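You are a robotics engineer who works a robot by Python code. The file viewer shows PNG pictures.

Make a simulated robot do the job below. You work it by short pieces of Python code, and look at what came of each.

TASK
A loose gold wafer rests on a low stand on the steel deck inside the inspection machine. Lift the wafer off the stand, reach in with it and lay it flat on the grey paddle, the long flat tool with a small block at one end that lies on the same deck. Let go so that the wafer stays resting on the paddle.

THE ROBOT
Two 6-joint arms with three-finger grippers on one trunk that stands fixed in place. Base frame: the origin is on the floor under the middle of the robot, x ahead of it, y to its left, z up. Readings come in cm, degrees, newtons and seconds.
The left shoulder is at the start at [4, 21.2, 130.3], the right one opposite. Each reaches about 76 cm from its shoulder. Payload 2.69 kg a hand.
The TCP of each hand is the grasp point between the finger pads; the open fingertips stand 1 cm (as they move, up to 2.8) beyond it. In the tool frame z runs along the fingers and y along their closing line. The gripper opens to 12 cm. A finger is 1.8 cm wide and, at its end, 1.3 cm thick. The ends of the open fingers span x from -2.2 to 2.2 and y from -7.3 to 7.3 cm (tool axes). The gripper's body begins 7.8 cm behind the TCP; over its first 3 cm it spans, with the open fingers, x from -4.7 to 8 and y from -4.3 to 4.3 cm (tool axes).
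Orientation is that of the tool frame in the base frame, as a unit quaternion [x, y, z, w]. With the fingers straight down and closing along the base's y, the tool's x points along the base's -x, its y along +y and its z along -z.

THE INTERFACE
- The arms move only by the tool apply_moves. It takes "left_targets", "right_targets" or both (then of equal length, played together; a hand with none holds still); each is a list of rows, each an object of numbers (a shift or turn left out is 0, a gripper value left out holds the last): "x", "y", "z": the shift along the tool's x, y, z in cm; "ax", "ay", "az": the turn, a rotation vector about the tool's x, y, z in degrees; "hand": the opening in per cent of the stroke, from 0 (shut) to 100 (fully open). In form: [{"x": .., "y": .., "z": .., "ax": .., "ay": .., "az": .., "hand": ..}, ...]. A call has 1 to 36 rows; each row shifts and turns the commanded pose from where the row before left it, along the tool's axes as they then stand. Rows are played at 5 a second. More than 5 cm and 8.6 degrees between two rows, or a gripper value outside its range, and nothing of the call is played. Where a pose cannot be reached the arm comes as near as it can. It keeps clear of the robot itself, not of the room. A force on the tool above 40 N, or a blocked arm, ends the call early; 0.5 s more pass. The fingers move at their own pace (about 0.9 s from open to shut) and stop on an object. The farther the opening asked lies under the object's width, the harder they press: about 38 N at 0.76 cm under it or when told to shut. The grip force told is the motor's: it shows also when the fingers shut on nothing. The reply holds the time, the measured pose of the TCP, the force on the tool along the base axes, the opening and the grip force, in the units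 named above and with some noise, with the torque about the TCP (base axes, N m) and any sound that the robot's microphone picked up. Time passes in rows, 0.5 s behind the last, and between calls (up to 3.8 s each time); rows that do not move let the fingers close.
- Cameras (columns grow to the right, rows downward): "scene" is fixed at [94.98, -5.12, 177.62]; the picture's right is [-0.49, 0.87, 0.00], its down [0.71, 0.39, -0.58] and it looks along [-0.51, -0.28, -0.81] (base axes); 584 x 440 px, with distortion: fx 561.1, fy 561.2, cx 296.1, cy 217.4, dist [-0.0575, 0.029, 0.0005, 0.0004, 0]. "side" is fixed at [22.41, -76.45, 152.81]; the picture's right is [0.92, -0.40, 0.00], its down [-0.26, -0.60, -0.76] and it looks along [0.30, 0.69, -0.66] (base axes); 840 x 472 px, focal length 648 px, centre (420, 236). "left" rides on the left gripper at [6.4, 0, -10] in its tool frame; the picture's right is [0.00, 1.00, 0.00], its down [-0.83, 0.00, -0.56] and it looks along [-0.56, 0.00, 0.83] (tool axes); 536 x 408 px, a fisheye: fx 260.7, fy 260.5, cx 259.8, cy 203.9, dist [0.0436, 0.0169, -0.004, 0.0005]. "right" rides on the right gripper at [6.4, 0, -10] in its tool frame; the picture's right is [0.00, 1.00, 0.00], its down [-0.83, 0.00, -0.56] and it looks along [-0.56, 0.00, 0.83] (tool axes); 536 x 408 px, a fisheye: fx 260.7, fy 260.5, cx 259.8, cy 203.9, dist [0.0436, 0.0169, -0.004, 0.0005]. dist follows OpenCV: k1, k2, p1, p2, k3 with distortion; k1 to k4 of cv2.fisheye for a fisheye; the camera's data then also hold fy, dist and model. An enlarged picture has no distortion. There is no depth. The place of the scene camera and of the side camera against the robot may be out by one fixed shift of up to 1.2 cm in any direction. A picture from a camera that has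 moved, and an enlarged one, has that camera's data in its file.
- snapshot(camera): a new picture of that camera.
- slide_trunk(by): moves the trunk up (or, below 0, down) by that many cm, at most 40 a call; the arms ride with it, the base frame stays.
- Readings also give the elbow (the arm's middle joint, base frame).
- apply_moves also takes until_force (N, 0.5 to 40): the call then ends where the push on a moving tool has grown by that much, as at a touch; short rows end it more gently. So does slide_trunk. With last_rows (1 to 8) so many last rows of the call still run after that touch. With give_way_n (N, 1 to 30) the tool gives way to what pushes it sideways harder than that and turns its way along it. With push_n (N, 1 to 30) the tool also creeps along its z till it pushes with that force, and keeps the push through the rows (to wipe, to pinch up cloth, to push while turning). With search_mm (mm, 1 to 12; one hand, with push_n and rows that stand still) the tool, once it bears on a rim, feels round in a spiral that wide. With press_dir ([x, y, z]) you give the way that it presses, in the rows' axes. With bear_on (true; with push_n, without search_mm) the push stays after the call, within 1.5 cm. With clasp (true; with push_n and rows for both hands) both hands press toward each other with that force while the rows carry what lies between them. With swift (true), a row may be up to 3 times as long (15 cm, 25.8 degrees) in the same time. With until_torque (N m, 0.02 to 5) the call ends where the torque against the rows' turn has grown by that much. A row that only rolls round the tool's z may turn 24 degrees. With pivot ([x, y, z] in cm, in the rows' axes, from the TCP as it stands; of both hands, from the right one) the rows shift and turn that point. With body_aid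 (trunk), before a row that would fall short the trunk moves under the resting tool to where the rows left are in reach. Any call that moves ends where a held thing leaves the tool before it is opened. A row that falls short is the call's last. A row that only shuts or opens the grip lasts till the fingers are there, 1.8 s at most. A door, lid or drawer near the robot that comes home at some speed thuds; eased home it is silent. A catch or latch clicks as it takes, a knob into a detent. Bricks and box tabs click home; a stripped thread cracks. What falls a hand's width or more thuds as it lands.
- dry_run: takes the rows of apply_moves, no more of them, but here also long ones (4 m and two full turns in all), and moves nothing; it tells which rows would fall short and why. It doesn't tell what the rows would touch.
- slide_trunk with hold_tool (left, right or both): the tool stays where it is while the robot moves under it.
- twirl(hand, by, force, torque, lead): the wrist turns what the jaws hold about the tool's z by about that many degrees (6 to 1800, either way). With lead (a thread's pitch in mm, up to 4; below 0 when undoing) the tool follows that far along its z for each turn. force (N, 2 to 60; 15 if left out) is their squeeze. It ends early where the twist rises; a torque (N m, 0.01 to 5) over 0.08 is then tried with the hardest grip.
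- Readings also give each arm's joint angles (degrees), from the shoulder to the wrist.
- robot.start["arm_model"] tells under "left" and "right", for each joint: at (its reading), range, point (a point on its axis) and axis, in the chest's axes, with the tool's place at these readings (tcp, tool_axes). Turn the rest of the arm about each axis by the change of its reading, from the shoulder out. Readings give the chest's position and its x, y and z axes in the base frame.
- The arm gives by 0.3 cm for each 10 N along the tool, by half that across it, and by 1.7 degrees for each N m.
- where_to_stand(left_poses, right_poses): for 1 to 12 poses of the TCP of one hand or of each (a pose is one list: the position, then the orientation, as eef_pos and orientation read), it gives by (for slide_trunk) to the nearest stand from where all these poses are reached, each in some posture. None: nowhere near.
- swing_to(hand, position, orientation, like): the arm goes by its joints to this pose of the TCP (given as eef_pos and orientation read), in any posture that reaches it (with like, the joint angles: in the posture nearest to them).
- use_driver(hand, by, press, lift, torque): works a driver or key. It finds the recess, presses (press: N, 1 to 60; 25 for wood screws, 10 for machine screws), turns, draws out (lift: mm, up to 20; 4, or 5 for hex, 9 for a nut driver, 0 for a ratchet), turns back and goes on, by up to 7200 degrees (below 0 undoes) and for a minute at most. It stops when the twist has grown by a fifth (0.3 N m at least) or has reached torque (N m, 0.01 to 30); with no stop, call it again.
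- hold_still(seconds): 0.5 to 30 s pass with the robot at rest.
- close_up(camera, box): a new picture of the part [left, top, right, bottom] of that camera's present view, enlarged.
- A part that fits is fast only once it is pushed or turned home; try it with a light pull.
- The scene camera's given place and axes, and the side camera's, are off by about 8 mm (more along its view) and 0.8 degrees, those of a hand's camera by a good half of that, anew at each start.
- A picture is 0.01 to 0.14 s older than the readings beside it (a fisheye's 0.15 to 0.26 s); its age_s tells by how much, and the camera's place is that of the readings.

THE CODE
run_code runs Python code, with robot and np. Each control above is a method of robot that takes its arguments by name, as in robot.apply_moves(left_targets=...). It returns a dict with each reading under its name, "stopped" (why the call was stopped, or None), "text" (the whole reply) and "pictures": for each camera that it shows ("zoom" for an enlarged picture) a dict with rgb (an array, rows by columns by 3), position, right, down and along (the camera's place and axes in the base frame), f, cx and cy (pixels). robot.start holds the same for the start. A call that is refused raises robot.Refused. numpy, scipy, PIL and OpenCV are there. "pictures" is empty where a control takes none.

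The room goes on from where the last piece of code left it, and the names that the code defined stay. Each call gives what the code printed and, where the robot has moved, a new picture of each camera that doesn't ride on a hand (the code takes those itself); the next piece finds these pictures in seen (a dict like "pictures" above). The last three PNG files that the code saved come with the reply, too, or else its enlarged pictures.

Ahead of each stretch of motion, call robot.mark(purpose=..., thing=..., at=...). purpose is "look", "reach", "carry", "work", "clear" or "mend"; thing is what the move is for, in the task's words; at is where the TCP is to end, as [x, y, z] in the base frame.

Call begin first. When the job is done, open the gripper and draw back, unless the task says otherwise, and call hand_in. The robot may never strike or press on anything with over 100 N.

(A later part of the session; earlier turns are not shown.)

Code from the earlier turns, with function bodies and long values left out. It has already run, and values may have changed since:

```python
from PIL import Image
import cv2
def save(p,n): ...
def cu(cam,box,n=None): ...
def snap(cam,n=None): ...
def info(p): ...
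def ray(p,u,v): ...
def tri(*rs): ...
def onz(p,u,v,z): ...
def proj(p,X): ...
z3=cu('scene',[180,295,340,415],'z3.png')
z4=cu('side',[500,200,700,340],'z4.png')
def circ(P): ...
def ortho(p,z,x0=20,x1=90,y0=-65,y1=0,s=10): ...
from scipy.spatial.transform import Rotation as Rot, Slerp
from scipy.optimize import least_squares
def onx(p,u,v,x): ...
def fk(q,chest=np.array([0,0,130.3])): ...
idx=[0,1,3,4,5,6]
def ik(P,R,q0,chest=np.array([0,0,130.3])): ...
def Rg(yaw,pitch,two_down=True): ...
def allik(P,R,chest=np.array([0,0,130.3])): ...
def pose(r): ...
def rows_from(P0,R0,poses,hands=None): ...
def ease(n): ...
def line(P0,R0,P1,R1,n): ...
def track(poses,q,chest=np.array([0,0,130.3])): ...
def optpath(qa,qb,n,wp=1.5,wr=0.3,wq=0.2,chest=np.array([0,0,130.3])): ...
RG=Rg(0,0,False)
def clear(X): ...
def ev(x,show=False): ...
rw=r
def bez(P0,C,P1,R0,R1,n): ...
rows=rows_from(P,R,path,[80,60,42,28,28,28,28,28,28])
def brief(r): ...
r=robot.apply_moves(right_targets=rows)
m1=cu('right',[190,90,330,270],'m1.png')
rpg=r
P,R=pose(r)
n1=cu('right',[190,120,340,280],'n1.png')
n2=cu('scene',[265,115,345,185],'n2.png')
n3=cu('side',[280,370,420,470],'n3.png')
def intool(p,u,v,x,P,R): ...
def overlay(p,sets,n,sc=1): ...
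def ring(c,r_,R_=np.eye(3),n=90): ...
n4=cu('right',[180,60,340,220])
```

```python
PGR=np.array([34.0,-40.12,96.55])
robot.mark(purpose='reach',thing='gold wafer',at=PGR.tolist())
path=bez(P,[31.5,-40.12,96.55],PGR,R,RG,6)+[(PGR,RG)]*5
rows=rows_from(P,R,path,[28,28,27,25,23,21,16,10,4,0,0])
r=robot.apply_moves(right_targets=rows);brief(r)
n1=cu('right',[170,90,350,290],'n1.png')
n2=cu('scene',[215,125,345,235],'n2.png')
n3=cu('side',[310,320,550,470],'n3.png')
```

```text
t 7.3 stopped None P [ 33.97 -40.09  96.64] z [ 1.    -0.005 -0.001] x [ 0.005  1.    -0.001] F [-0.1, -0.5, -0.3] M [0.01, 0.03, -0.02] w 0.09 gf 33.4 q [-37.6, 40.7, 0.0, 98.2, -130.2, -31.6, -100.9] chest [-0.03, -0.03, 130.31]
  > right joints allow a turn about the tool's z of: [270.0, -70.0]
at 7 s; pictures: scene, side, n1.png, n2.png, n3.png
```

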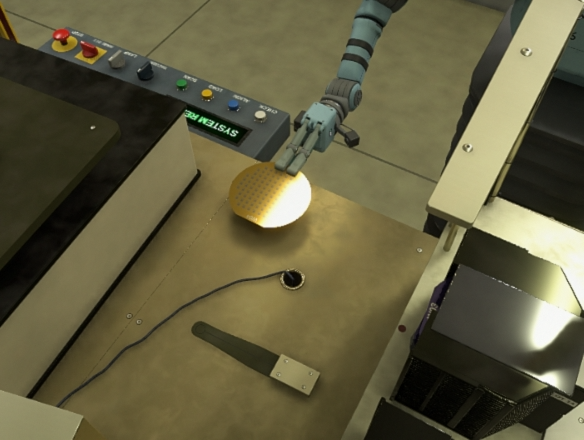

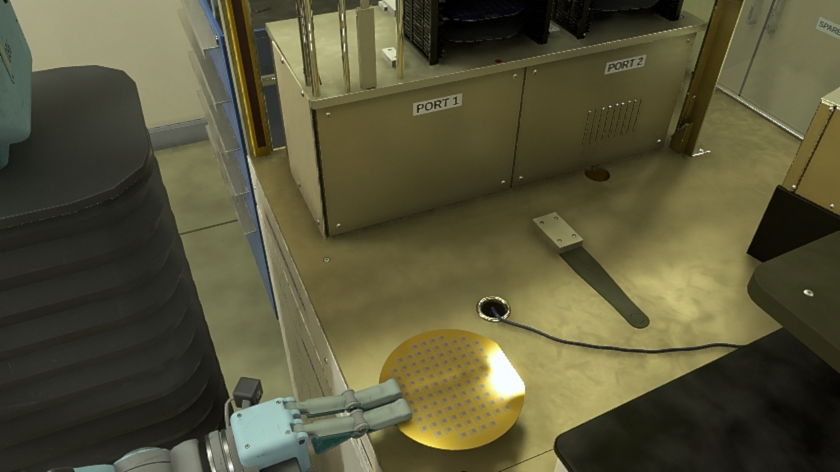

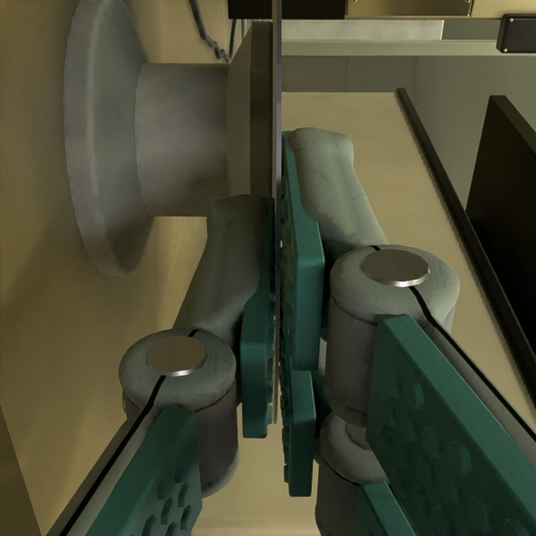

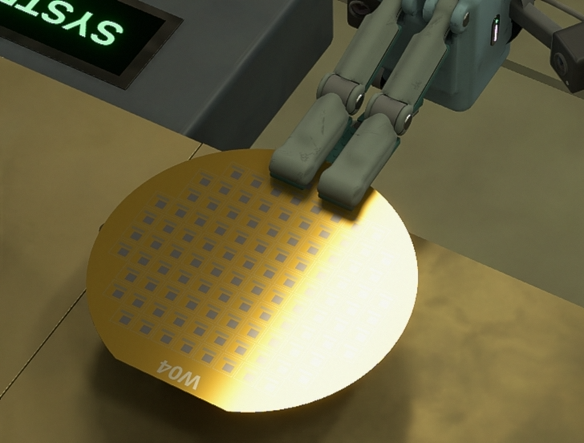

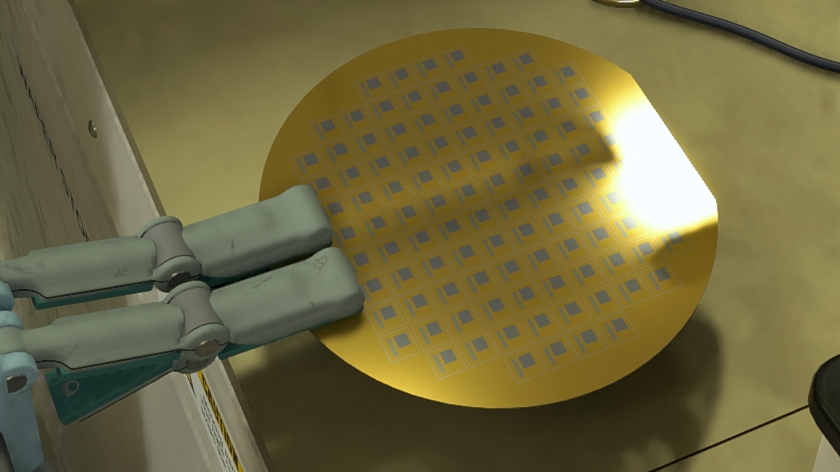

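```python
rg_=r
Pm,Rm=pose(r)
fa,_=tri(ray(n2,227,410),ray(n3,632,74));fb,_=tri(ray(n2,115,358),ray(n3,717,204));print(fa,fb)
c1=circ([onz(n2,u,v,96.8) for u,v in [(86,280),(250,149),(418,270),(250,412),(115,358),(227,410)]]);print(c1)
c2=circ([onz(n3,u,v,96.8) for u,v in [(259,200),(480,28),(632,74),(717,204),(498,408)]]);print(c2)
Wt=Rm.T@(np.r_[(c1[0]+c2[0])/2,96.75]-Pm);print('wafer centre in tool',Wt, 'flat',Rm.T@(fa-Pm),Rm.T@(fb-Pm))
FAR=np.array([0,0.05,14.85])
def place_pose(C,yaw,pitch,h):
    d=np.array([np.cos(np.radians(yaw)),np.sin(np.radians(yaw)),0]);Rr=Rg(yaw,pitch,False)
    return np.r_[C,92.0+h]+7.0*d-Rr@FAR,Rr
def carry(yaw,n=22,C=(68.55,-32.6)):
    P1,R1=place_pose(C,yaw,19,1.5)
    ctl=np.array([PGR,PGR+[0,0,10],P1+[-12,0,5.5],P1])
    sl=Slerp([0,1],Rot.from_matrix([RG,R1]));out=[]
    for s in ease(n):
        b=np.array([(1-s)**3,3*s*(1-s)**2,3*s*s*(1-s),s**3]);u=np.clip((s-.12)/.8,0,1);u=3*u*u-2*u**3
        out.append((b@ctl,sl(u).as_matrix()))
    return out
for yaw in (0,-15,12):
    print(yaw);track(carry(yaw)[1::2],r['right_joint angles'])
```

```text
[ 48.77 -37.33  96.79] [ 48.72 -43.2   96.66]
(array([ 41.73, -40.15]), np.float64(7.58), array([-0.02,  0.02, -0.02,  0.03,  0.01, -0.02]))
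(array([ 41.79, -40.25]), np.float64(7.57), array([ 0.02, -0.02, -0.  ,  0.02, -0.02]))
wafer centre in tool [-0.07114358  0.11770345  7.79033918] flat [ 2.83384275  0.16759865 14.78584952] [-3.03620058  0.03169042 14.76534733]
0
[ 34.1 -40.   98.1] [ -40.   44.    0.  102. -124.  -32. -105.] 0.0 [[-7.0, -41.0, 112.0], [12.0, -40.0, 98.0]]
[ 34.8 -39.7  99.9] [ -41.   47.    0.  106. -114.  -32. -113.] 0.0 [[-7.0, -43.0, 113.0], [13.0, -40.0, 100.0]]
[ 36.2 -39.1 101.5] [ -40.   50.    0.  111. -103.  -30. -123.] 0.0 [[-6.0, -44.0, 114.0], [14.0, -39.0, 102.0]]
[ 38.4 -38.2 102.7] [ -36.   51.    0.  115.  -85.  -25. -139.] 0.0 [[-5.0, -44.0, 114.0], [16.0, -38.0, 104.0]]
[ 41.5 -37.  103.2] [ -28.   48.    0.  116.  -55.  -20. -171.] 0.0 [[-3.0, -43.0, 112.0], [20.0, -37.0, 106.0]]
[ 45.1 -35.7 103.1] [ -23.   47.    0.  111.  -52.  -12. -172.] 3.35 [[-1.0, -43.0, 111.0], [22.0, -38.0, 105.0]]
[ 49.1 -34.5 102.5] [ -11.   35.    0.   97.  -62.   -0. -172.] 6.39 [[2.0, -38.0, 106.0], [26.0, -38.0, 102.0]]
[ 53.  -33.6 101.5] [   3.   28.    0.  103. -162.   32.  -79.] 0.0 [[8.0, -35.0, 105.0], [32.0, -34.0, 108.0]]
[ 56.5 -33.  100.3] [  11.   22.    0.   93. -159.   32.  -88.] 0.0 [[12.0, -32.0, 104.0], [36.0, -33.0, 107.0]]
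[ 59.4 -32.7  99.2] [  17.   19.    0.   83. -157.   30.  -94.] 0.0 [[15.0, -31.0, 105.0], [39.0, -33.0, 106.0]]
[ 61.5 -32.6  98.3] [  21.   17.    0.   75. -154.   26. -100.] 0.0 [[17.0, -30.0, 105.0], [41.0, -33.0, 105.0]]
-15
[ 34.2 -40.   98.1] [ -40.   44.    0.  102. -124.  -32. -105.] 0.0 [[-7.0, -41.0, 112.0], [12.0, -40.0, 98.0]]
[ 34.8 -39.7  99.9] [ -41.   47.    0.  106. -114.  -32. -113.] 0.0 [[-7.0, -43.0, 113.0], [13.0, -40.0, 100.0]]
[ 36.2 -38.9 101.5] [ -40.   49.    0.  111. -101.  -29. -126.] 0.0 [[-6.0, -43.0, 114.0], [14.0, -39.0, 102.0]]
[ 38.5 -37.7 102.7] [ -35.   47.    0.  116.  -78.  -25. -149.] 0.0 [[-5.0, -43.0, 112.0], [17.0, -37.0, 104.0]]
[ 41.6 -36.2 103.2] [ -28.   43.    0.  117.  -57.  -22. -172.] 1.52 [[-4.0, -41.0, 110.0], [19.0, -36.0, 105.0]]
[ 45.3 -34.7 103.1] [ -20.   35.    0.  109.  -62.  -15. -172.] 5.54 [[-2.0, -38.0, 107.0], [22.0, -35.0, 103.0]]
[ 49.3 -33.2 102.5] [  -7.   21.    0.   95.  -75.  -10. -172.] 8.27 [[3.0, -32.0, 103.0], [27.0, -32.0, 99.0]]
[ 53.2 -32.  101.5] [   4.   12.    0.   82.  -83.  -10. -172.] 9.24 [[9.0, -27.0, 102.0], [32.0, -29.0, 98.0]]
[ 56.7 -31.2 100.3] [  14.    8.    0.   69.  -88.  -11. -172.] 8.85 [[14.0, -25.0, 103.0], [37.0, -27.0, 97.0]]
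[ 59.6 -30.9  99.2] [  23.    6.    0.   58.  -89.  -11. -172.] 7.61 [[18.0, -24.0, 104.0], [41.0, -26.0, 98.0]]
[ 61.7 -30.8  98.3] [  29.    5.    0.   49.  -90.  -11. -172.] 6.36 [[21.0, -24.0, 106.0], [43.0, -26.0, 99.0]]
12
[ 34.1 -40.1  98.1] [ -40.   44.    0.  102. -124.  -32. -105.] 0.0 [[-7.0, -41.0, 112.0], [12.0, -40.0, 98.0]]
[ 34.8 -39.8  99.9] [ -41.   47.    0.  106. -115.  -32. -113.] 0.0 [[-7.0, -43.0, 113.0], [13.0, -40.0, 100.0]]
[ 36.2 -39.3 101.5] [ -40.   51.    0.  110. -104.  -30. -121.] 0.0 [[-6.0, -44.0, 114.0], [14.0, -40.0, 102.0]]
[ 38.5 -38.6 102.7] [ -37.   53.    0.  113.  -92.  -25. -131.] 0.0 [[-4.0, -45.0, 115.0], [16.0, -39.0, 104.0]]
[ 41.5 -37.6 103.2] [ -30.   53.    0.  113.  -71.  -16. -151.] 0.0 [[-2.0, -45.0, 114.0], [20.0, -39.0, 106.0]]
[ 45.2 -36.6 103.1] [ -22.   52.    0.  108.  -49.   -6. -172.] 1.63 [[-0.0, -44.0, 112.0], [23.0, -40.0, 106.0]]
[ 49.2 -35.6 102.5] [  -7.   43.    0.  104. -139.   18.  -89.] 0.0 [[4.0, -41.0, 109.0], [28.0, -39.0, 108.0]]
[ 53.1 -34.9 101.5] [   4.   36.    0.   95. -127.   27. -108.] 0.0 [[8.0, -38.0, 107.0], [32.0, -39.0, 108.0]]
[ 56.7 -34.4 100.3] [  13.   31.    0.   85. -122.   31. -119.] 0.0 [[12.0, -36.0, 106.0], [36.0, -39.0, 107.0]]
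[ 59.6 -34.1  99.2] [  20.   27.    0.   74. -118.   31. -129.] 0.0 [[15.0, -34.0, 107.0], [39.0, -38.0, 106.0]]
[ 61.6 -34.1  98.3] [  25.   24.    0.   65. -113.   30. -139.] 0.0 [[18.0, -33.0, 107.0], [41.0, -38.0, 105.0]]
at 7 s; pictures: none, as the robot has not moved
```

```python
qn=np.array(r['right_joint angles'],float)
qm,_=ik(Pm,Rm,qn);print('offset',(qn-qm).round(2))
for rr in (rw,rpg):
    qq=np.array(rr['right_joint angles'],float);print((qq-ik(*pose(rr),qq)[0]).round(2))
dq=qn-qm
P1,R1=place_pose((68.55,-32.6),0,19,1.5)
qe,_=ik(P1,R1,[21,17,0,75,-154,26,-100]);print(P1,qe)
def carry2(n=22):
    ctl=np.array([PGR,PGR+[0,0,10],P1+[-12,0,4.5],P1]);out=[];q=qm.copy();Qs=[]
    for s in ease(n):
        b=np.array([(1-s)**3,3*s*(1-s)**2,3*s*s*(1-s),s**3]);u=np.clip((s-.12)/.85,0,1);u=3*u*u-2*u**3
        Pt=b@ctl
        q5=np.interp(s,[0,.1,.22,.55,.7,1],[qm[4],-120,-116,-128,-136,qe[4]])
        def f(x):
            qq=np.zeros(7);qq[idx]=np.r_[x[:3],q5,x[3:5]]
            p,rr,_=fk(qq);return np.r_[p-Pt,30*Rot.from_matrix(rr@Rg(x[5],19*u,False).T).as_rotvec()]
        so=least_squares(f,np.r_[q[[0,1,3,5,6]],0]);q[idx]=np.r_[so.x[:3],q5,so.x[3:5]]
        out.append((Pt,Rg(so.x[5],19*u,False)));Qs.append(q.copy())
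        print(Pt.round(1),'yaw',so.x[5].round(1),'pitch',round(19*u,1),(q+dq).round(1),'far',(Pt+out[-1][1]@FAR).round(1))
    return out
path=carry2()
rows=rows_from(PGR,RG,path)
print(robot.dry_run(right_targets=rows)['text'])
```

```text
offset [-0.02 -0.01  0.    0.33  0.54  0.36 -0.66]
[ 0.03 -0.01  0.    0.22  0.76  0.08 -0.86]
[-0.16  0.08  0.    0.18  0.09 -0.12 -0.19]
[ 61.49277074 -32.6         98.28741116] [  21.35714143   17.33978807    0.           74.82764537 -154.09353994
   26.20832954 -100.16116527]
[ 34.  -40.1  97.3] yaw -0.1 pitch 0.0 [ -38.5   42.1    0.    99.7 -127.4  -31.7 -102.7] far [ 48.9 -40.1  97.3]
[ 34.1 -40.   98.1] yaw 0.4 pitch 0.0 [ -39.5   44.     0.   101.7 -124.1  -31.7 -104.9] far [ 49.  -39.9  98.2]
[ 34.4 -39.9  99. ] yaw 0.7 pitch 0.0 [ -40.4   45.9    0.   103.7 -120.2  -31.7 -107.7] far [ 49.2 -39.7  99.1]
[ 34.8 -39.7  99.9] yaw 2.1 pitch 0.0 [ -41.    48.3    0.   105.1 -118.3  -31.7 -108.1] far [ 49.6 -39.2  99.9]
[ 35.4 -39.5 100.7] yaw 3.9 pitch 0.3 [ -41.1   50.9    0.   106.2 -116.8  -31.2 -107.9] far [ 50.2 -38.5 100.7]
[ 36.2 -39.1 101.4] yaw 5.8 pitch 0.8 [ -40.8   53.4    0.   107.  -115.7  -29.9 -107.3] far [ 51.  -37.6 101.2]
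[ 37.2 -38.7 102. ] yaw 8.9 pitch 1.7 [ -39.7   56.2    0.   106.9 -117.6  -27.9 -103.4] far [ 51.9 -36.4 101.6]
[ 38.4 -38.2 102.4] yaw 11.3 pitch 3.0 [ -37.4   57.8    0.   106.9 -119.5  -24.6 -100.1] far [ 53.  -35.3 101.7]
[ 39.9 -37.6 102.7] yaw 12.8 pitch 4.4 [ -34.    57.9    0.   107.  -121.5  -19.6  -97.6] far [ 54.3 -34.3 101.6]
[ 41.5 -37.  102.9] yaw 13.5 pitch 6.2 [ -29.6   56.5    0.   107.1 -123.6  -13.   -95.9] far [ 55.8 -33.6 101.3]
[ 43.2 -36.4 102.9] yaw 13.4 pitch 8.0 [ -24.2   53.7    0.   107.1 -125.6   -5.4  -95.2] far [ 57.6 -33.  100.8]
[ 45.1 -35.7 102.7] yaw 12.7 pitch 9.9 [ -18.5   49.8    0.   106.7 -127.8    2.7  -95.3] far [ 59.4 -32.5 100.2]
[ 47.1 -35.1 102.4] yaw 11.7 pitch 11.8 [ -12.6   45.3    0.   105.6 -130.8   10.5  -95.4] far [ 61.3 -32.2  99.4]
[ 49.1 -34.5 102. ] yaw 10.4 pitch 13.5 [  -7.    40.6    0.   103.9 -133.7   17.3  -96.1] far [ 63.3 -31.9  98.6]
[ 51.1 -34.  101.6] yaw 9.0 pitch 15.1 [  -1.8   36.1    0.   101.4 -136.7   22.8  -97.1] far [ 65.2 -31.8  97.8]
[ 53.  -33.6 101.1] yaw 7.6 pitch 16.4 [   2.9   31.9    0.    98.3 -139.8   26.7  -98.1] far [ 67.1 -31.7  96.9]
[ 54.8 -33.2 100.6] yaw 6.2 pitch 17.4 [   7.1   28.2    0.    94.6 -142.7   29.1  -99.1] far [ 68.9 -31.7  96.2]
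[ 56.5 -33.  100. ] yaw 4.8 pitch 18.2 [  10.9   25.     0.    90.6 -145.4   30.1  -99.9] far [ 70.6 -31.8  95.4]
[ 58.  -32.8  99.5] yaw 3.4 pitch 18.7 [  14.1   22.4    0.    86.5 -147.9   30.1 -100.5] far [ 72.1 -31.9  94.8]
[ 59.4 -32.7  99. ] yaw 2.2 pitch 18.9 [  17.    20.3    0.    82.4 -150.1   29.2 -100.8] far [ 73.5 -32.1  94.3]
[ 60.6 -32.6  98.6] yaw 1.0 pitch 19.0 [  19.4   18.6    0.    78.6 -152.    27.9 -100.9] far [ 74.6 -32.4  93.8]
[ 61.5 -32.6  98.3] yaw 0.0 pitch 19.0 [  21.3   17.3    0.    75.2 -153.6   26.6 -100.8] far [ 75.6 -32.6  93.5]
every row is in reach
at 7 s; pictures: scene, side
```

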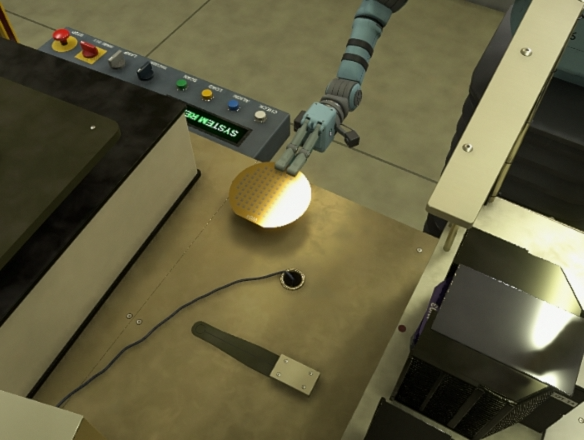

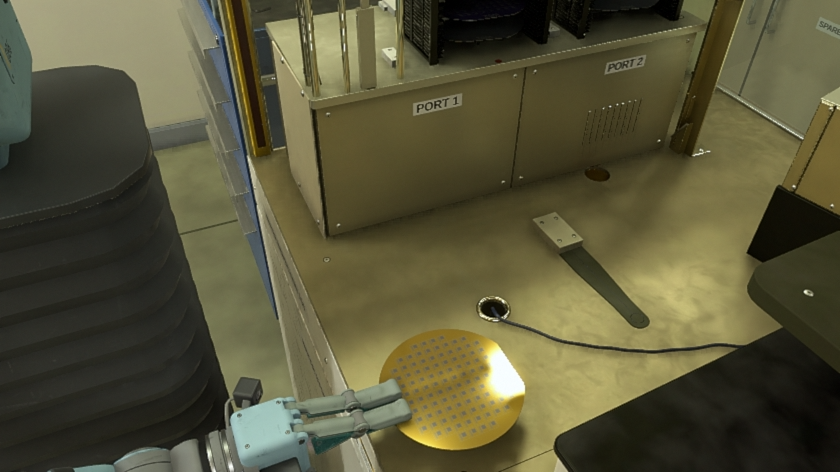

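```python
robot.mark(purpose='carry',thing='gold wafer',at=P1.round(2).tolist())
r=robot.apply_moves(right_targets=rows);brief(r)
Pcmd,Rcmd=path[-1]
h3=snap('right')
n1=cu('right',[110,20,380,290],'n1.png')
n2=cu('scene',[170,270,345,410],'n2.png')
n3=cu('side',[470,185,710,345],'n3.png')
```

```text
t 12.3 stopped None P [ 61.61 -32.52  98.1 ] z [ 0.944 -0.007 -0.329] x [ 0.007  1.    -0.   ] F [-0.9, 0.7, 0.6] M [0.0, -0.01, 0.0] w 0.09 gf 32.9 q [21.3, 17.1, 0.0, 75.1, -155.5, 26.4, -98.8] chest [-0.0, 0.0, 130.31]
  > right joints allow a turn about the tool's z of: [270.0, -70.0]
at 12 s; pictures: scene, side, n1.png, n2.png, n3.png
```

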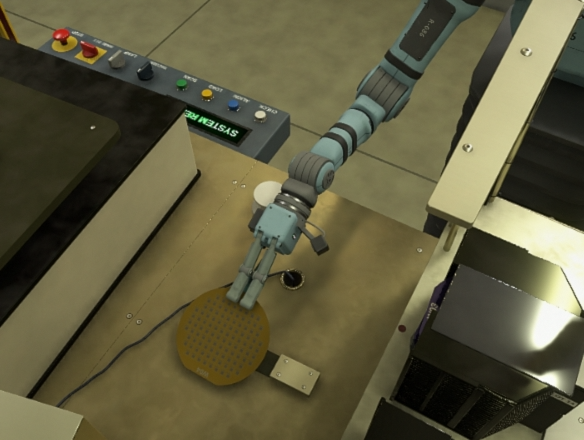

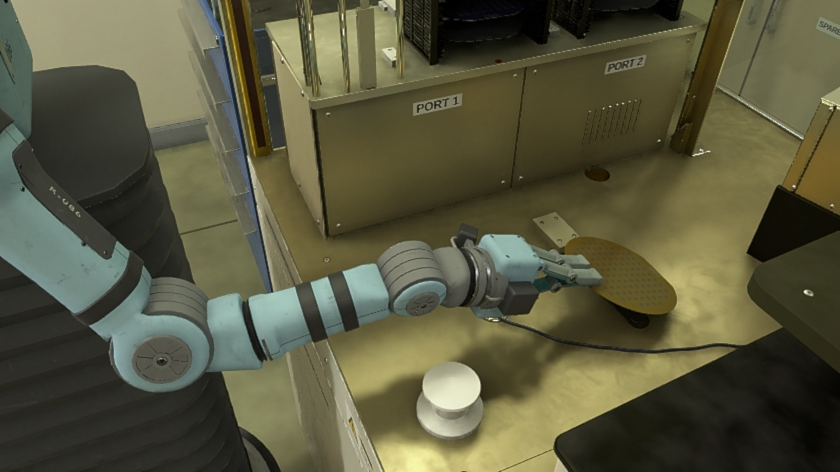

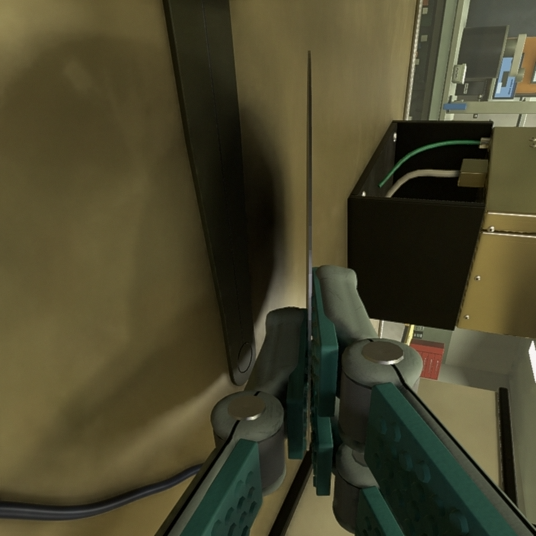

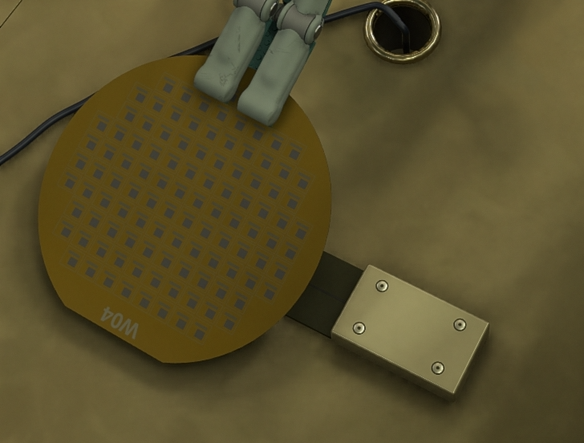

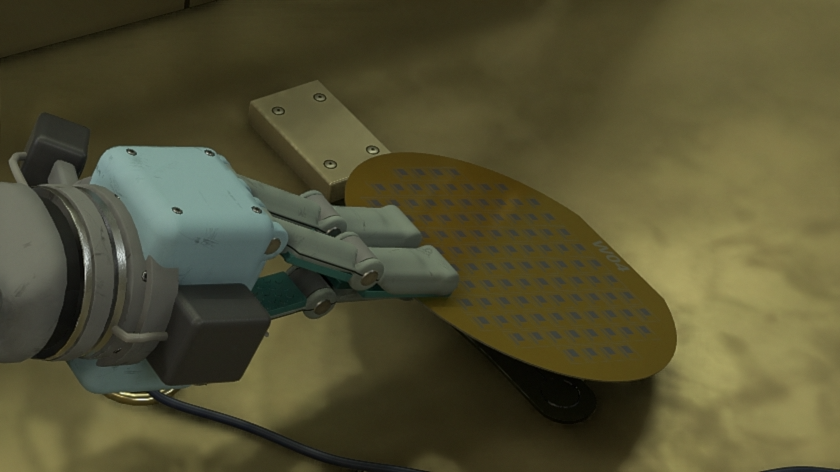

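```python
Pm,Rm=pose(r)
fa,ea=tri(ray(n2,163,362),ray(n3,581,216));fb,eb=tri(ray(n2,62,303),ray(n3,665,299));print(fa,ea,fb,eb,'pred',Pm+Rm@FAR)
print(Rm.T@(fa-Pm),Rm.T@(fb-Pm))
Rw_=np.c_[Rm[:,2],Rm[:,0],Rm[:,1]]
rg=ring(Pm+Rm@Wt,7.55,Rw_)
overlay(n2,[(rg,(255,0,0))],'n2o.png');overlay(n3,[(rg,(255,0,0))],'n3o.png')
print('ring by hand cam',onz(n1,244,356,92.3),tri(ray(n1,244,356),ray(z3,76.5,126),ray(z4,546,398)))
print('blade edges',[onz(n1,u,v,92.3).round(2) for u,v in [(168,0),(230,0),(194,160),(244,170)]])
n5=cu('right',[190,150,290,250],'n5.png')
```

```text
[ 75.59 -29.93  93.38] [0.06, 0.06] [ 75.51 -35.84  93.51] [0.04, 0.04] pred [ 75.65184114 -32.62018344  93.26867921]
[ 2.68965869  0.12903368 14.73689202] [-3.22078263  0.23826289 14.65845456]
ring by hand cam [ 68.65272696 -37.22738661  92.3       ] (array([ 68.85, -37.54,  92.23]), [0.17, 0.16, 0.04])
blade edges [array([ 66.05, -23.41,  92.3 ]), array([ 70.1, -22.8,  92.3]), array([ 66.3 , -27.64,  92.3 ]), array([ 70.25, -28.4 ,  92.3 ])]
at 12 s; pictures: n2o.png, n3o.png, n5.png
```

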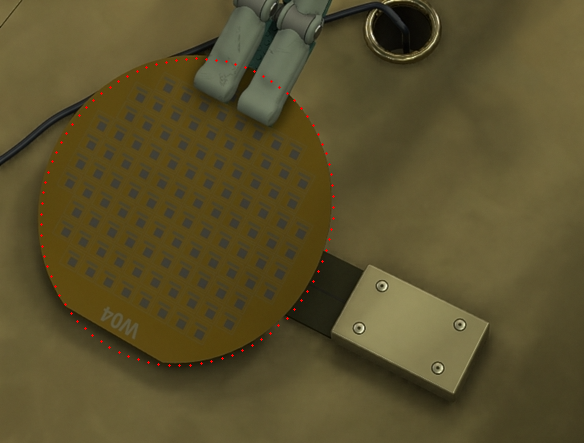

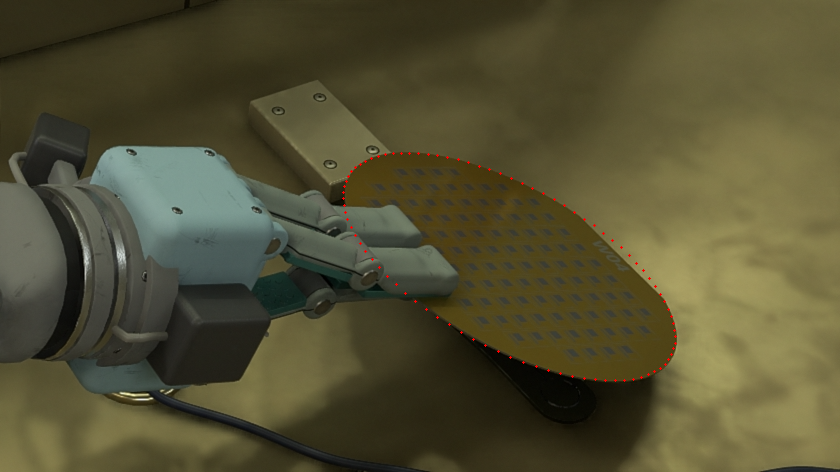

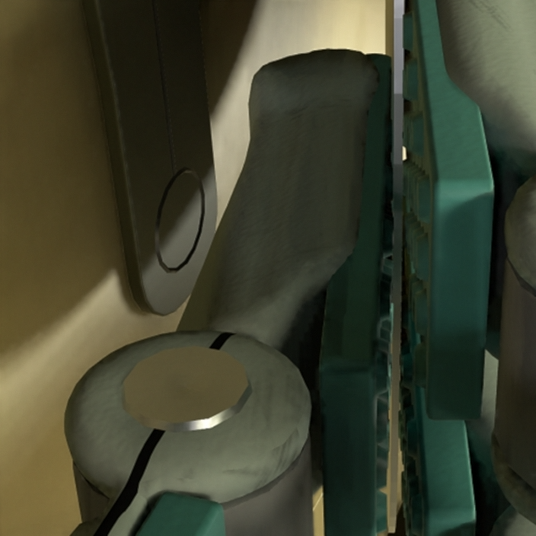

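```python
P2=Pcmd+[0,0.5,-1.2]
robot.mark(purpose='carry',thing='gold wafer',at=P2.round(2).tolist())
path=[(Pcmd+[0,y_,z_],Rcmd) for y_,z_ in [(.25,-.35),(.45,-.7),(.5,-.95),(.5,-1.1),(.5,-1.2)]]
r=robot.apply_moves(right_targets=rows_from(Pcmd,Rcmd,path),until_force=3.0);brief(r)
if r['stopped'] is None: Pcmd,Rcmd=path[-1]
n1=cu('right',[170,20,320,200],'n1.png')
n2=cu('scene',[170,290,300,400],'n2.png')
n3=cu('side',[540,230,700,335],'n3.png')
```

```text
t 13.6 stopped None P [ 61.53 -32.08  96.87] z [ 0.945 -0.007 -0.326] x [ 0.007  1.    -0.   ] F [-0.4, 0.7, -0.2] M [-0.01, 0.0, 0.03] w 0.09 gf 33.2 q [21.4, 16.0, 0.0, 72.3, -154.5, 23.7, -101.2] chest [-0.02, -0.01, 130.31]
  > right joints allow a turn about the tool's z of: [270.0, -70.0]
at 14 s; pictures: scene, side, n1.png, n2.png, n3.png
```

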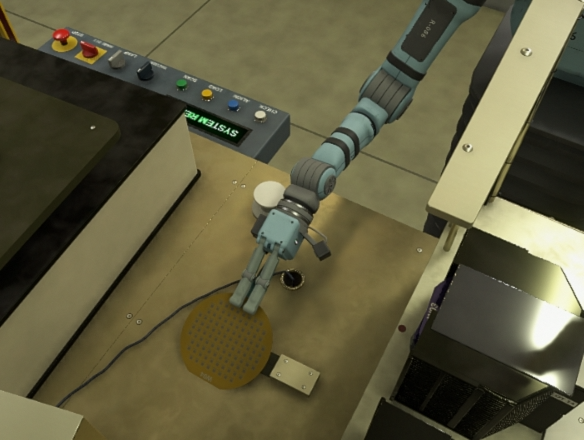

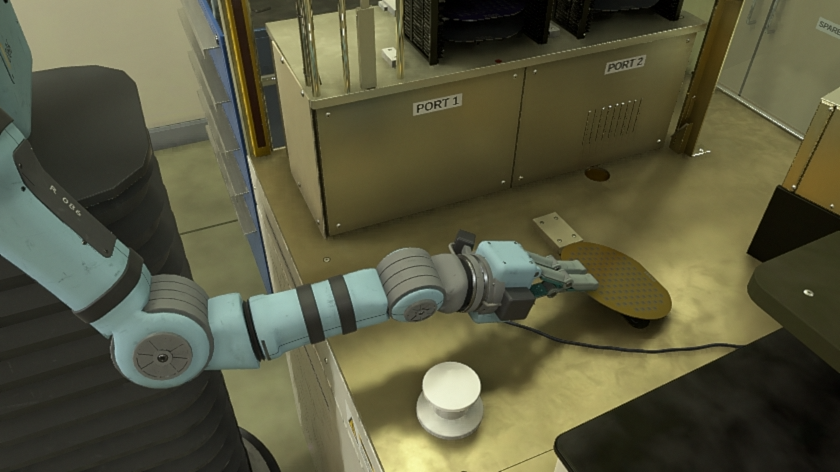

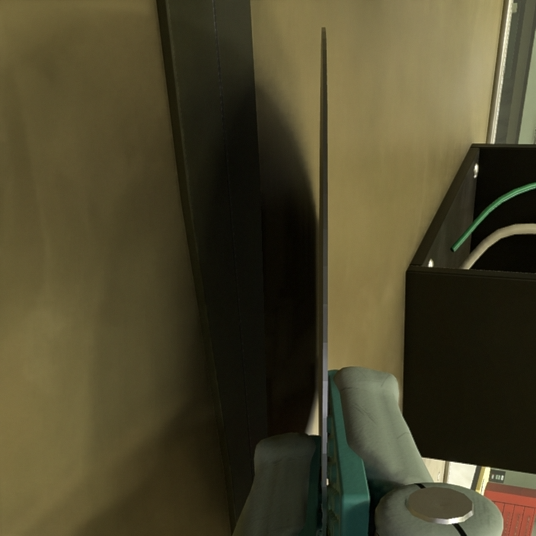

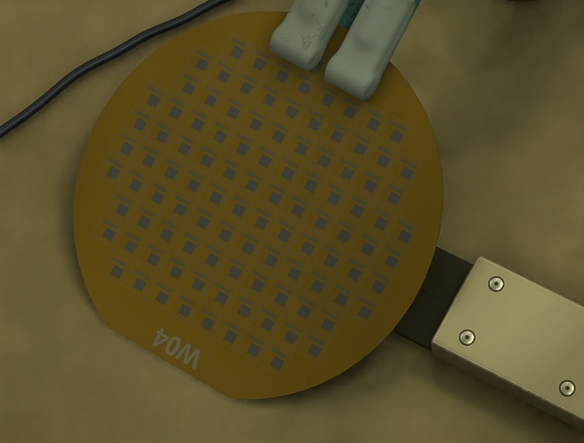

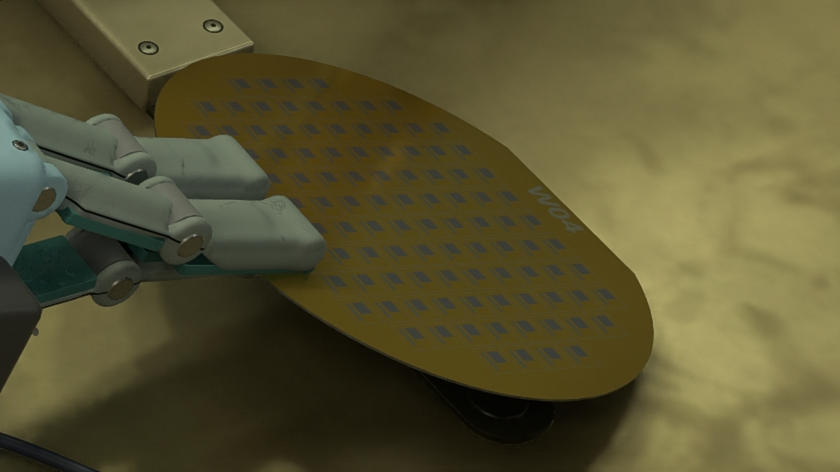

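```python
print(tri(ray(n2,236,399),ray(n3,506,147)),tri(ray(n2,101,322),ray(n3,635,274)))
Pb=np.array([61.55,-32.08,96.88]);Rb=Rg(-0.4,19.1,False)
L=14.55;E=Pb+Rb@[0,0,14.8];print(E)
DECK=91.98
def relpose(th,phi,w,yaw,zc=0.25):
    N=E+L*np.array([-np.cos(np.radians(phi)),0.007,np.sin(np.radians(phi))])
    Rr=Rg(yaw,th,False)
    return N-Rr@[0,-(w-.1)/2,zc+0.2*min(w/3,1)],Rr
n=14
ws=np.array([.7,1.3,1.9,2.4,2.8]+[3.1]*(n-5))
u=np.r_[0,0,0,ease(n-3)]
ths=19.1+(45-19.1)*u;yaws=-.4+1.9*u
phis=np.r_[17.9,16.7,15.6,15.6+(11.4-15.6)*(1-(1-np.arange(1,n-2)/(n-3))**1.7)]
path=[relpose(*a_) for a_ in zip(ths,phis,ws,yaws)]
q=r['right_joint angles']
for (p_,r_),w_ in zip(path,ws):
    q,e=ik(p_,r_,q)
    print(p_.round(2),q.round(0),round(e,2),'tip low',(p_+r_@[0,-w_/2-1.3,2.8]).round(2),'body',(p_+r_@[0,-4.3,-7.8]).round(1))
rows=rows_from(Pb,Rb,path,ws/12*100)
print(robot.dry_run(right_targets=rows)['text'])
```

```text
(array([ 75.54, -29.3 ,  92.04]), [0.07, 0.07]) (array([ 75.5 , -35.44,  92.27]), [0.11, 0.11])
[ 75.53490309 -32.17763463  92.0371751 ]
[ 61.51 -32.07  96.89] [  21.   16.    0.   72. -155.   24. -101.] 0.0 tip low [ 63.61 -32.09  94.41] body [ 52.7 -32.   95.4]
[ 61.48 -32.07  96.9 ] [  21.   16.    0.   72. -155.   24. -101.] 0.0 tip low [ 63.48 -32.09  94.14] body [ 52.7 -32.   95.4]
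[ 61.46 -32.08  96.92] [  21.   16.    0.   72. -155.   24. -101.] 0.0 tip low [ 63.37 -32.09  93.88] body [ 52.7 -32.   95.4]
[ 61.5  -32.08  97.02] [  22.   16.    0.   73. -156.   26. -100.] 0.0 tip low [ 63.24 -32.08  93.69] body [ 52.7 -32.   95.7]
[ 61.56 -32.08  97.07] [  22.   16.    0.   74. -157.   30.  -99.] 0.0 tip low [ 63.1  -32.08  93.5 ] body [ 52.7 -32.1  96.1]
[ 61.63 -32.08  97.07] [  24.   16.    0.   74. -157.   33.  -98.] 0.0 tip low [ 62.97 -32.07  93.3 ] body [ 52.7 -32.1  96.5]
[ 61.68 -32.07  96.93] [  25.   16.    0.   74. -158.   37.  -98.] 0.0 tip low [ 62.83 -32.07  93.11] body [ 52.8 -32.1  96.8]
[ 61.73 -32.07  96.81] [  26.   17.    0.   73. -158.   41.  -98.] 0.0 tip low [ 62.69 -32.07  92.93] body [ 52.8 -32.1  97.1]
[ 61.78 -32.07  96.69] [  28.   16.    0.   73. -159.   45.  -98.] 0.0 tip low [ 62.54 -32.06  92.76] body [ 52.9 -32.2  97.4]
[ 61.84 -32.07  96.57] [  30.   16.    0.   72. -159.   49.  -98.] 0.0 tip low [ 62.4  -32.06  92.62] body [ 53.  -32.2  97.7]
[ 61.89 -32.06  96.48] [  32.   16.    0.   70. -159.   52.  -98.] 0.0 tip low [ 62.27 -32.06  92.5 ] body [ 53.1 -32.2  98.1]
[ 61.94 -32.06  96.39] [  33.   16.    0.   69. -160.   55.  -98.] 0.0 tip low [ 62.15 -32.06  92.4 ] body [ 53.3 -32.3  98.3]
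[ 61.98 -32.06  96.33] [  35.   16.    0.   68. -160.   57.  -99.] 0.0 tip low [ 62.05 -32.06  92.33] body [ 53.4 -32.3  98.6]
[ 62.01 -32.06  96.29] [  36.   16.    0.   66. -160.   59.  -99.] 0.0 tip low [ 61.98 -32.06  92.3 ] body [ 53.5 -32.3  98.8]
every row is in reach
at 14 s; pictures: scene, side
```

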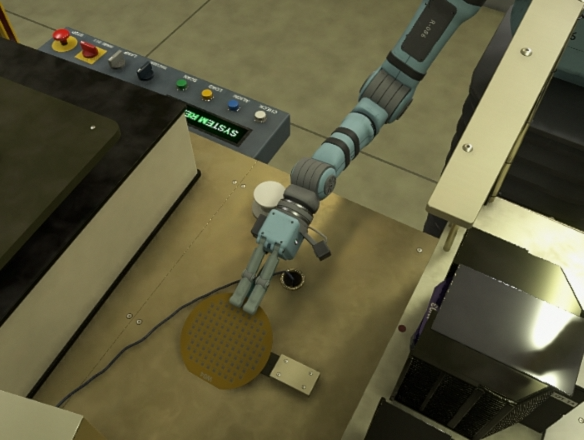

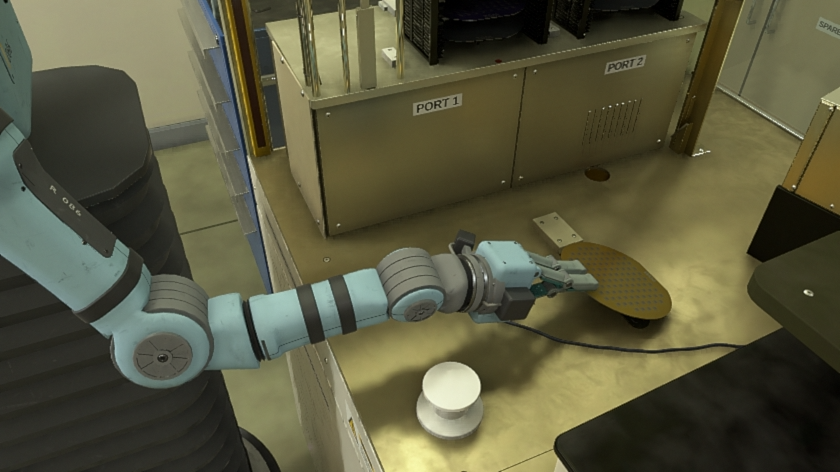

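```python
robot.mark(purpose='carry',thing='gold wafer',at=path[-1][0].round(2).tolist())
r=robot.apply_moves(right_targets=rows,until_force=6.0);brief(r)
if r['stopped'] is None: Pcmd,Rcmd=path[-1]
n1=cu('right',[170,20,420,290],'n1.png')
n2=cu('scene',[170,290,300,400],'n2.png')
n3=cu('side',[540,230,700,335],'n3.png')
```

```text
t 17.5 stopped None P [ 61.96 -32.21  96.28] z [ 0.707  0.017 -0.707] x [-0.021  1.     0.003] F [1.6, -0.7, -0.8] M [0.02, -0.01, -0.04] w 3.07 gf 0.0 q [35.8, 16.0, 0.0, 66.8, -160.1, 58.6, -98.8] chest [-0.02, -0.02, 130.31]
  > right joints allow a turn about the tool's z of: [270.0, -70.0]
at 18 s; pictures: scene, side, n1.png, n2.png, n3.png
```

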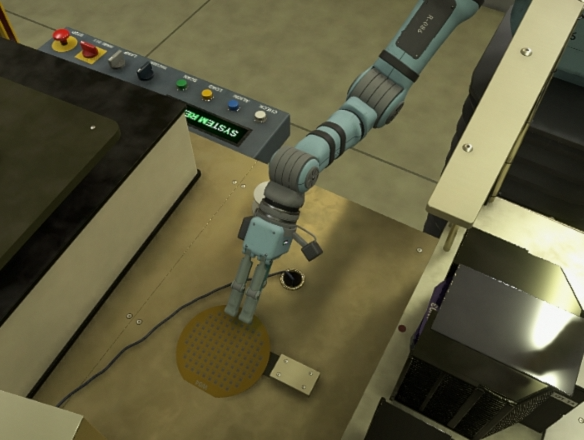

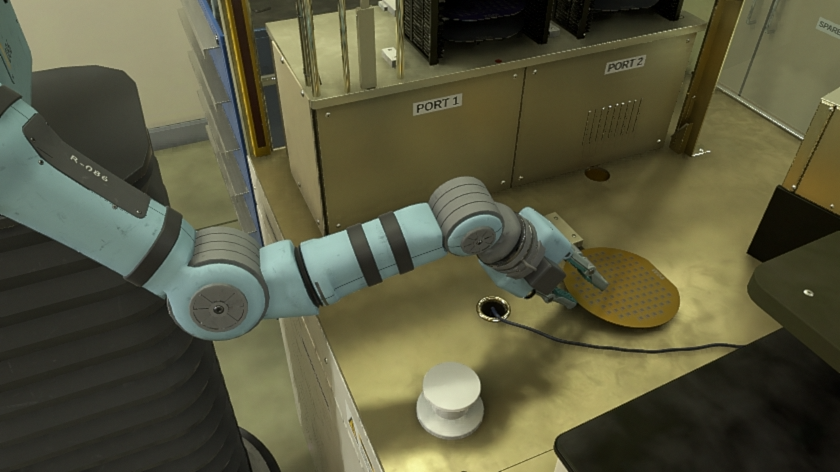

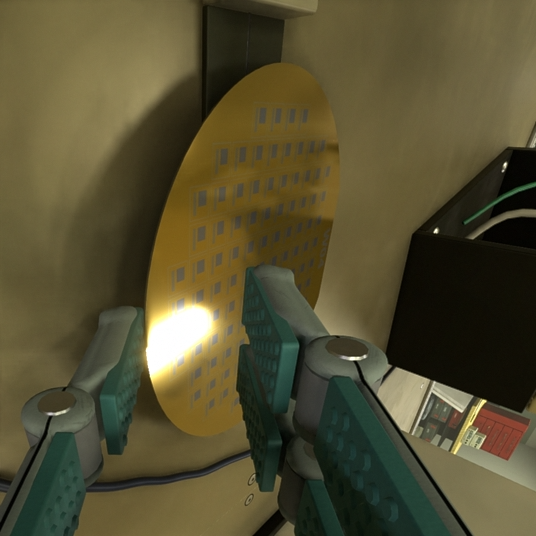

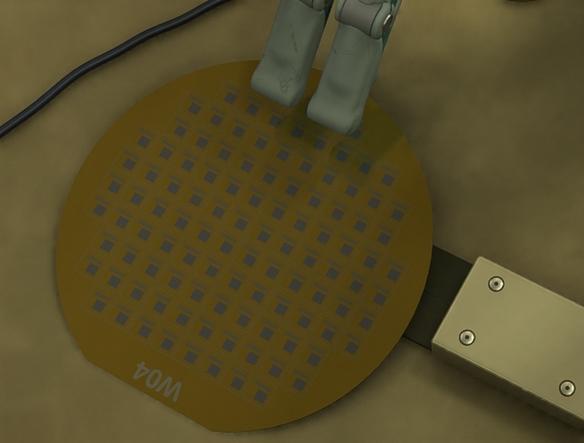

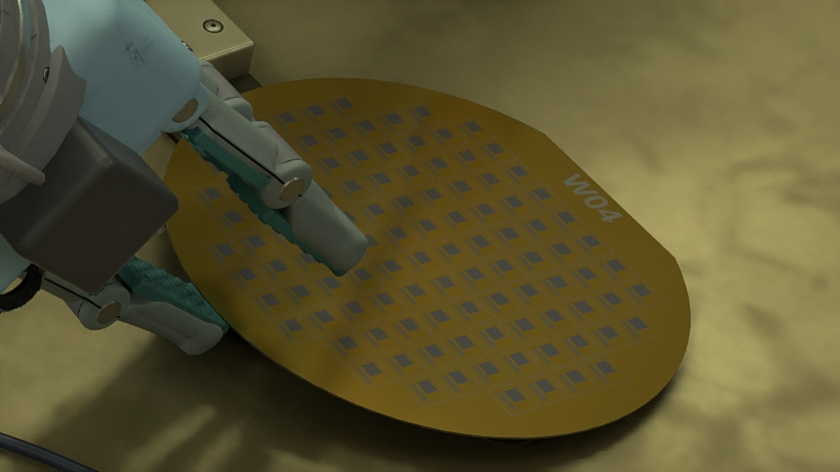

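```python
Pm,Rm=pose(r)
fa,ea=tri(ray(n2,214,431),ray(n3,544,134));fb,eb=tri(ray(n2,83,358),ray(n3,675,259));print(fa,ea,fb,eb)
def fitdisc(obs,x0,rad=7.55):
    def f(x):
        Rr=Rot.from_euler('yx',x[3:5],degrees=True).as_matrix();nn=Rr[:,2];res=[]
        for p,pts in obs:
            for u,v in pts:
                o,d=ray(p,u,v);X=o+d*((x[:3]-o)@nn)/(d@nn);res.append(np.linalg.norm(X-x[:3])-rad)
        return np.array(res)
    s=least_squares(f,x0,loss='soft_l1',f_scale=.05);return s.x.round(2),np.abs(s.fun).mean().round(3)
o2=[(56,255),(100,135),(225,61),(433,230),(400,345),(240,432),(214,431),(83,358)]
o3=[(340,78),(544,134),(675,259),(690,312),(650,398),(525,438),(350,404),(230,325),(167,230)]
x,e=fitdisc([(n2,o2),(n3,o3)],np.array([70,-32.4,92.8,5,0]));print(x,e)
Rr=Rot.from_euler('yx',x[3:5],degrees=True).as_matrix()
N=x[:3]-7.55*Rr[:,0];print('near edge',N,'in tool',Rm.T@(N-Pm))
overlay(n1,[(ring(x[:3],7.55,Rr),(255,0,0))],'n1o.png')
n5=cu('right',[190,135,270,215],'n5.png')
n6=cu('side',[548,280,600,315],'n6.png')
```

```text
[ 76.97 -29.33  92.06] [0.04, 0.04] [ 77.03 -35.3   92.15] [0.06, 0.06]
[ 70.08 -32.37  92.81   5.94  -0.14] 0.042
near edge [ 62.57053737 -32.36809086  93.5913241 ] in tool [-0.18021849 -1.47350147  2.32874245]
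at 18 s; pictures: n1o.png, n5.png, n6.png
```

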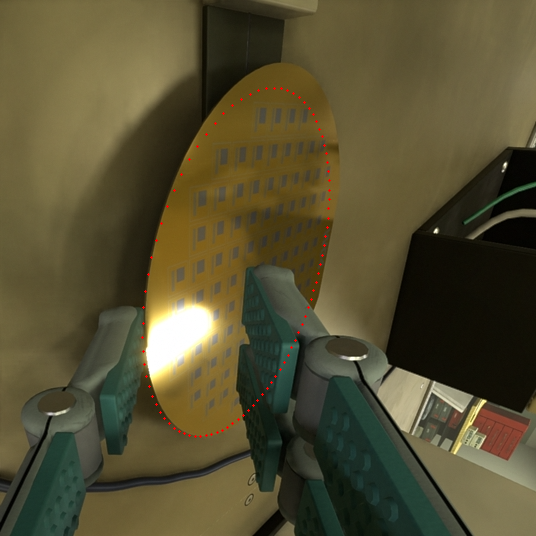

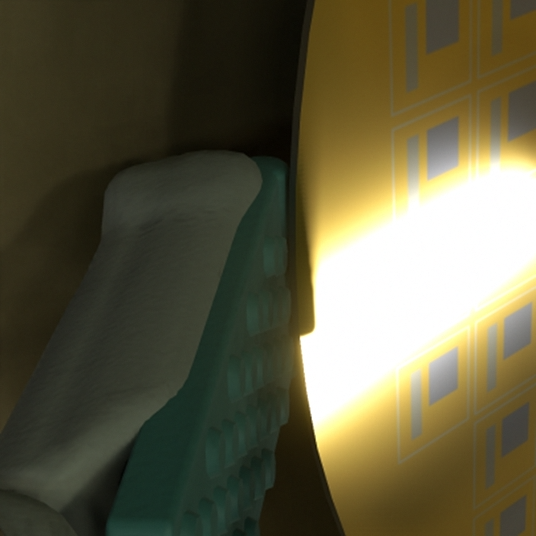

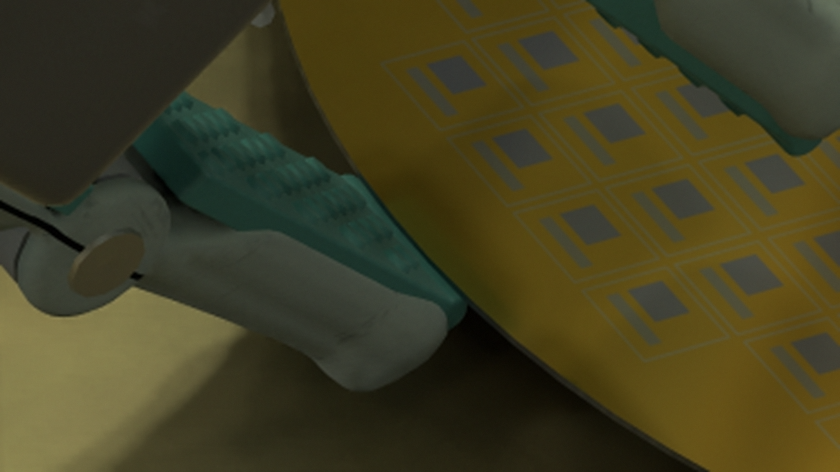

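```python
n1b=cu('right',[170,20,420,290]);n2b=cu('scene',[170,290,300,400]);n3b=cu('side',[540,230,700,335])
info(n1);info(n1b)
blk=np.array([[66.33,-23.59,93.3],[70.16,-23.51,93.41],[70.24,-23.61,92.25],[66.35,-23.6,92.25],[66.5,-27.85,92.25]])
overlay(n1b,[(ring(x[:3],7.55,Rr),(255,0,0)),(blk,(0,255,0))],'n1o.png',2)
overlay(n2b,[(ring(x[:3],7.55,Rr),(255,0,0))],'n2o.png')
overlay(n3b,[(ring(x[:3],7.55,Rr),(255,0,0))],'n3o.png')
```

```text
(536, 536, 3) {'position': array([ 54.83, -25.89, 103.3 ]), 'right': array([0.7065, 0.0196, 0.7075]), 'down': array([-0.372 , -0.8402,  0.3947]), 'along': array([ 0.6021, -0.5419, -0.5863]), 'f': 403.6, 'cx': 186.6, 'cy': 380.7, 'age_s': 0.168}
(536, 536, 3) {'position': array([ 54.83, -25.89, 103.3 ]), 'right': array([0.7065, 0.0196, 0.7075]), 'down': array([-0.372 , -0.8402,  0.3947]), 'along': array([ 0.6021, -0.5419, -0.5863]), 'f': 403.6, 'cx': 186.6, 'cy': 380.7, 'age_s': 0.168}
at 18 s; pictures: n1o.png, n2o.png, n3o.png
```

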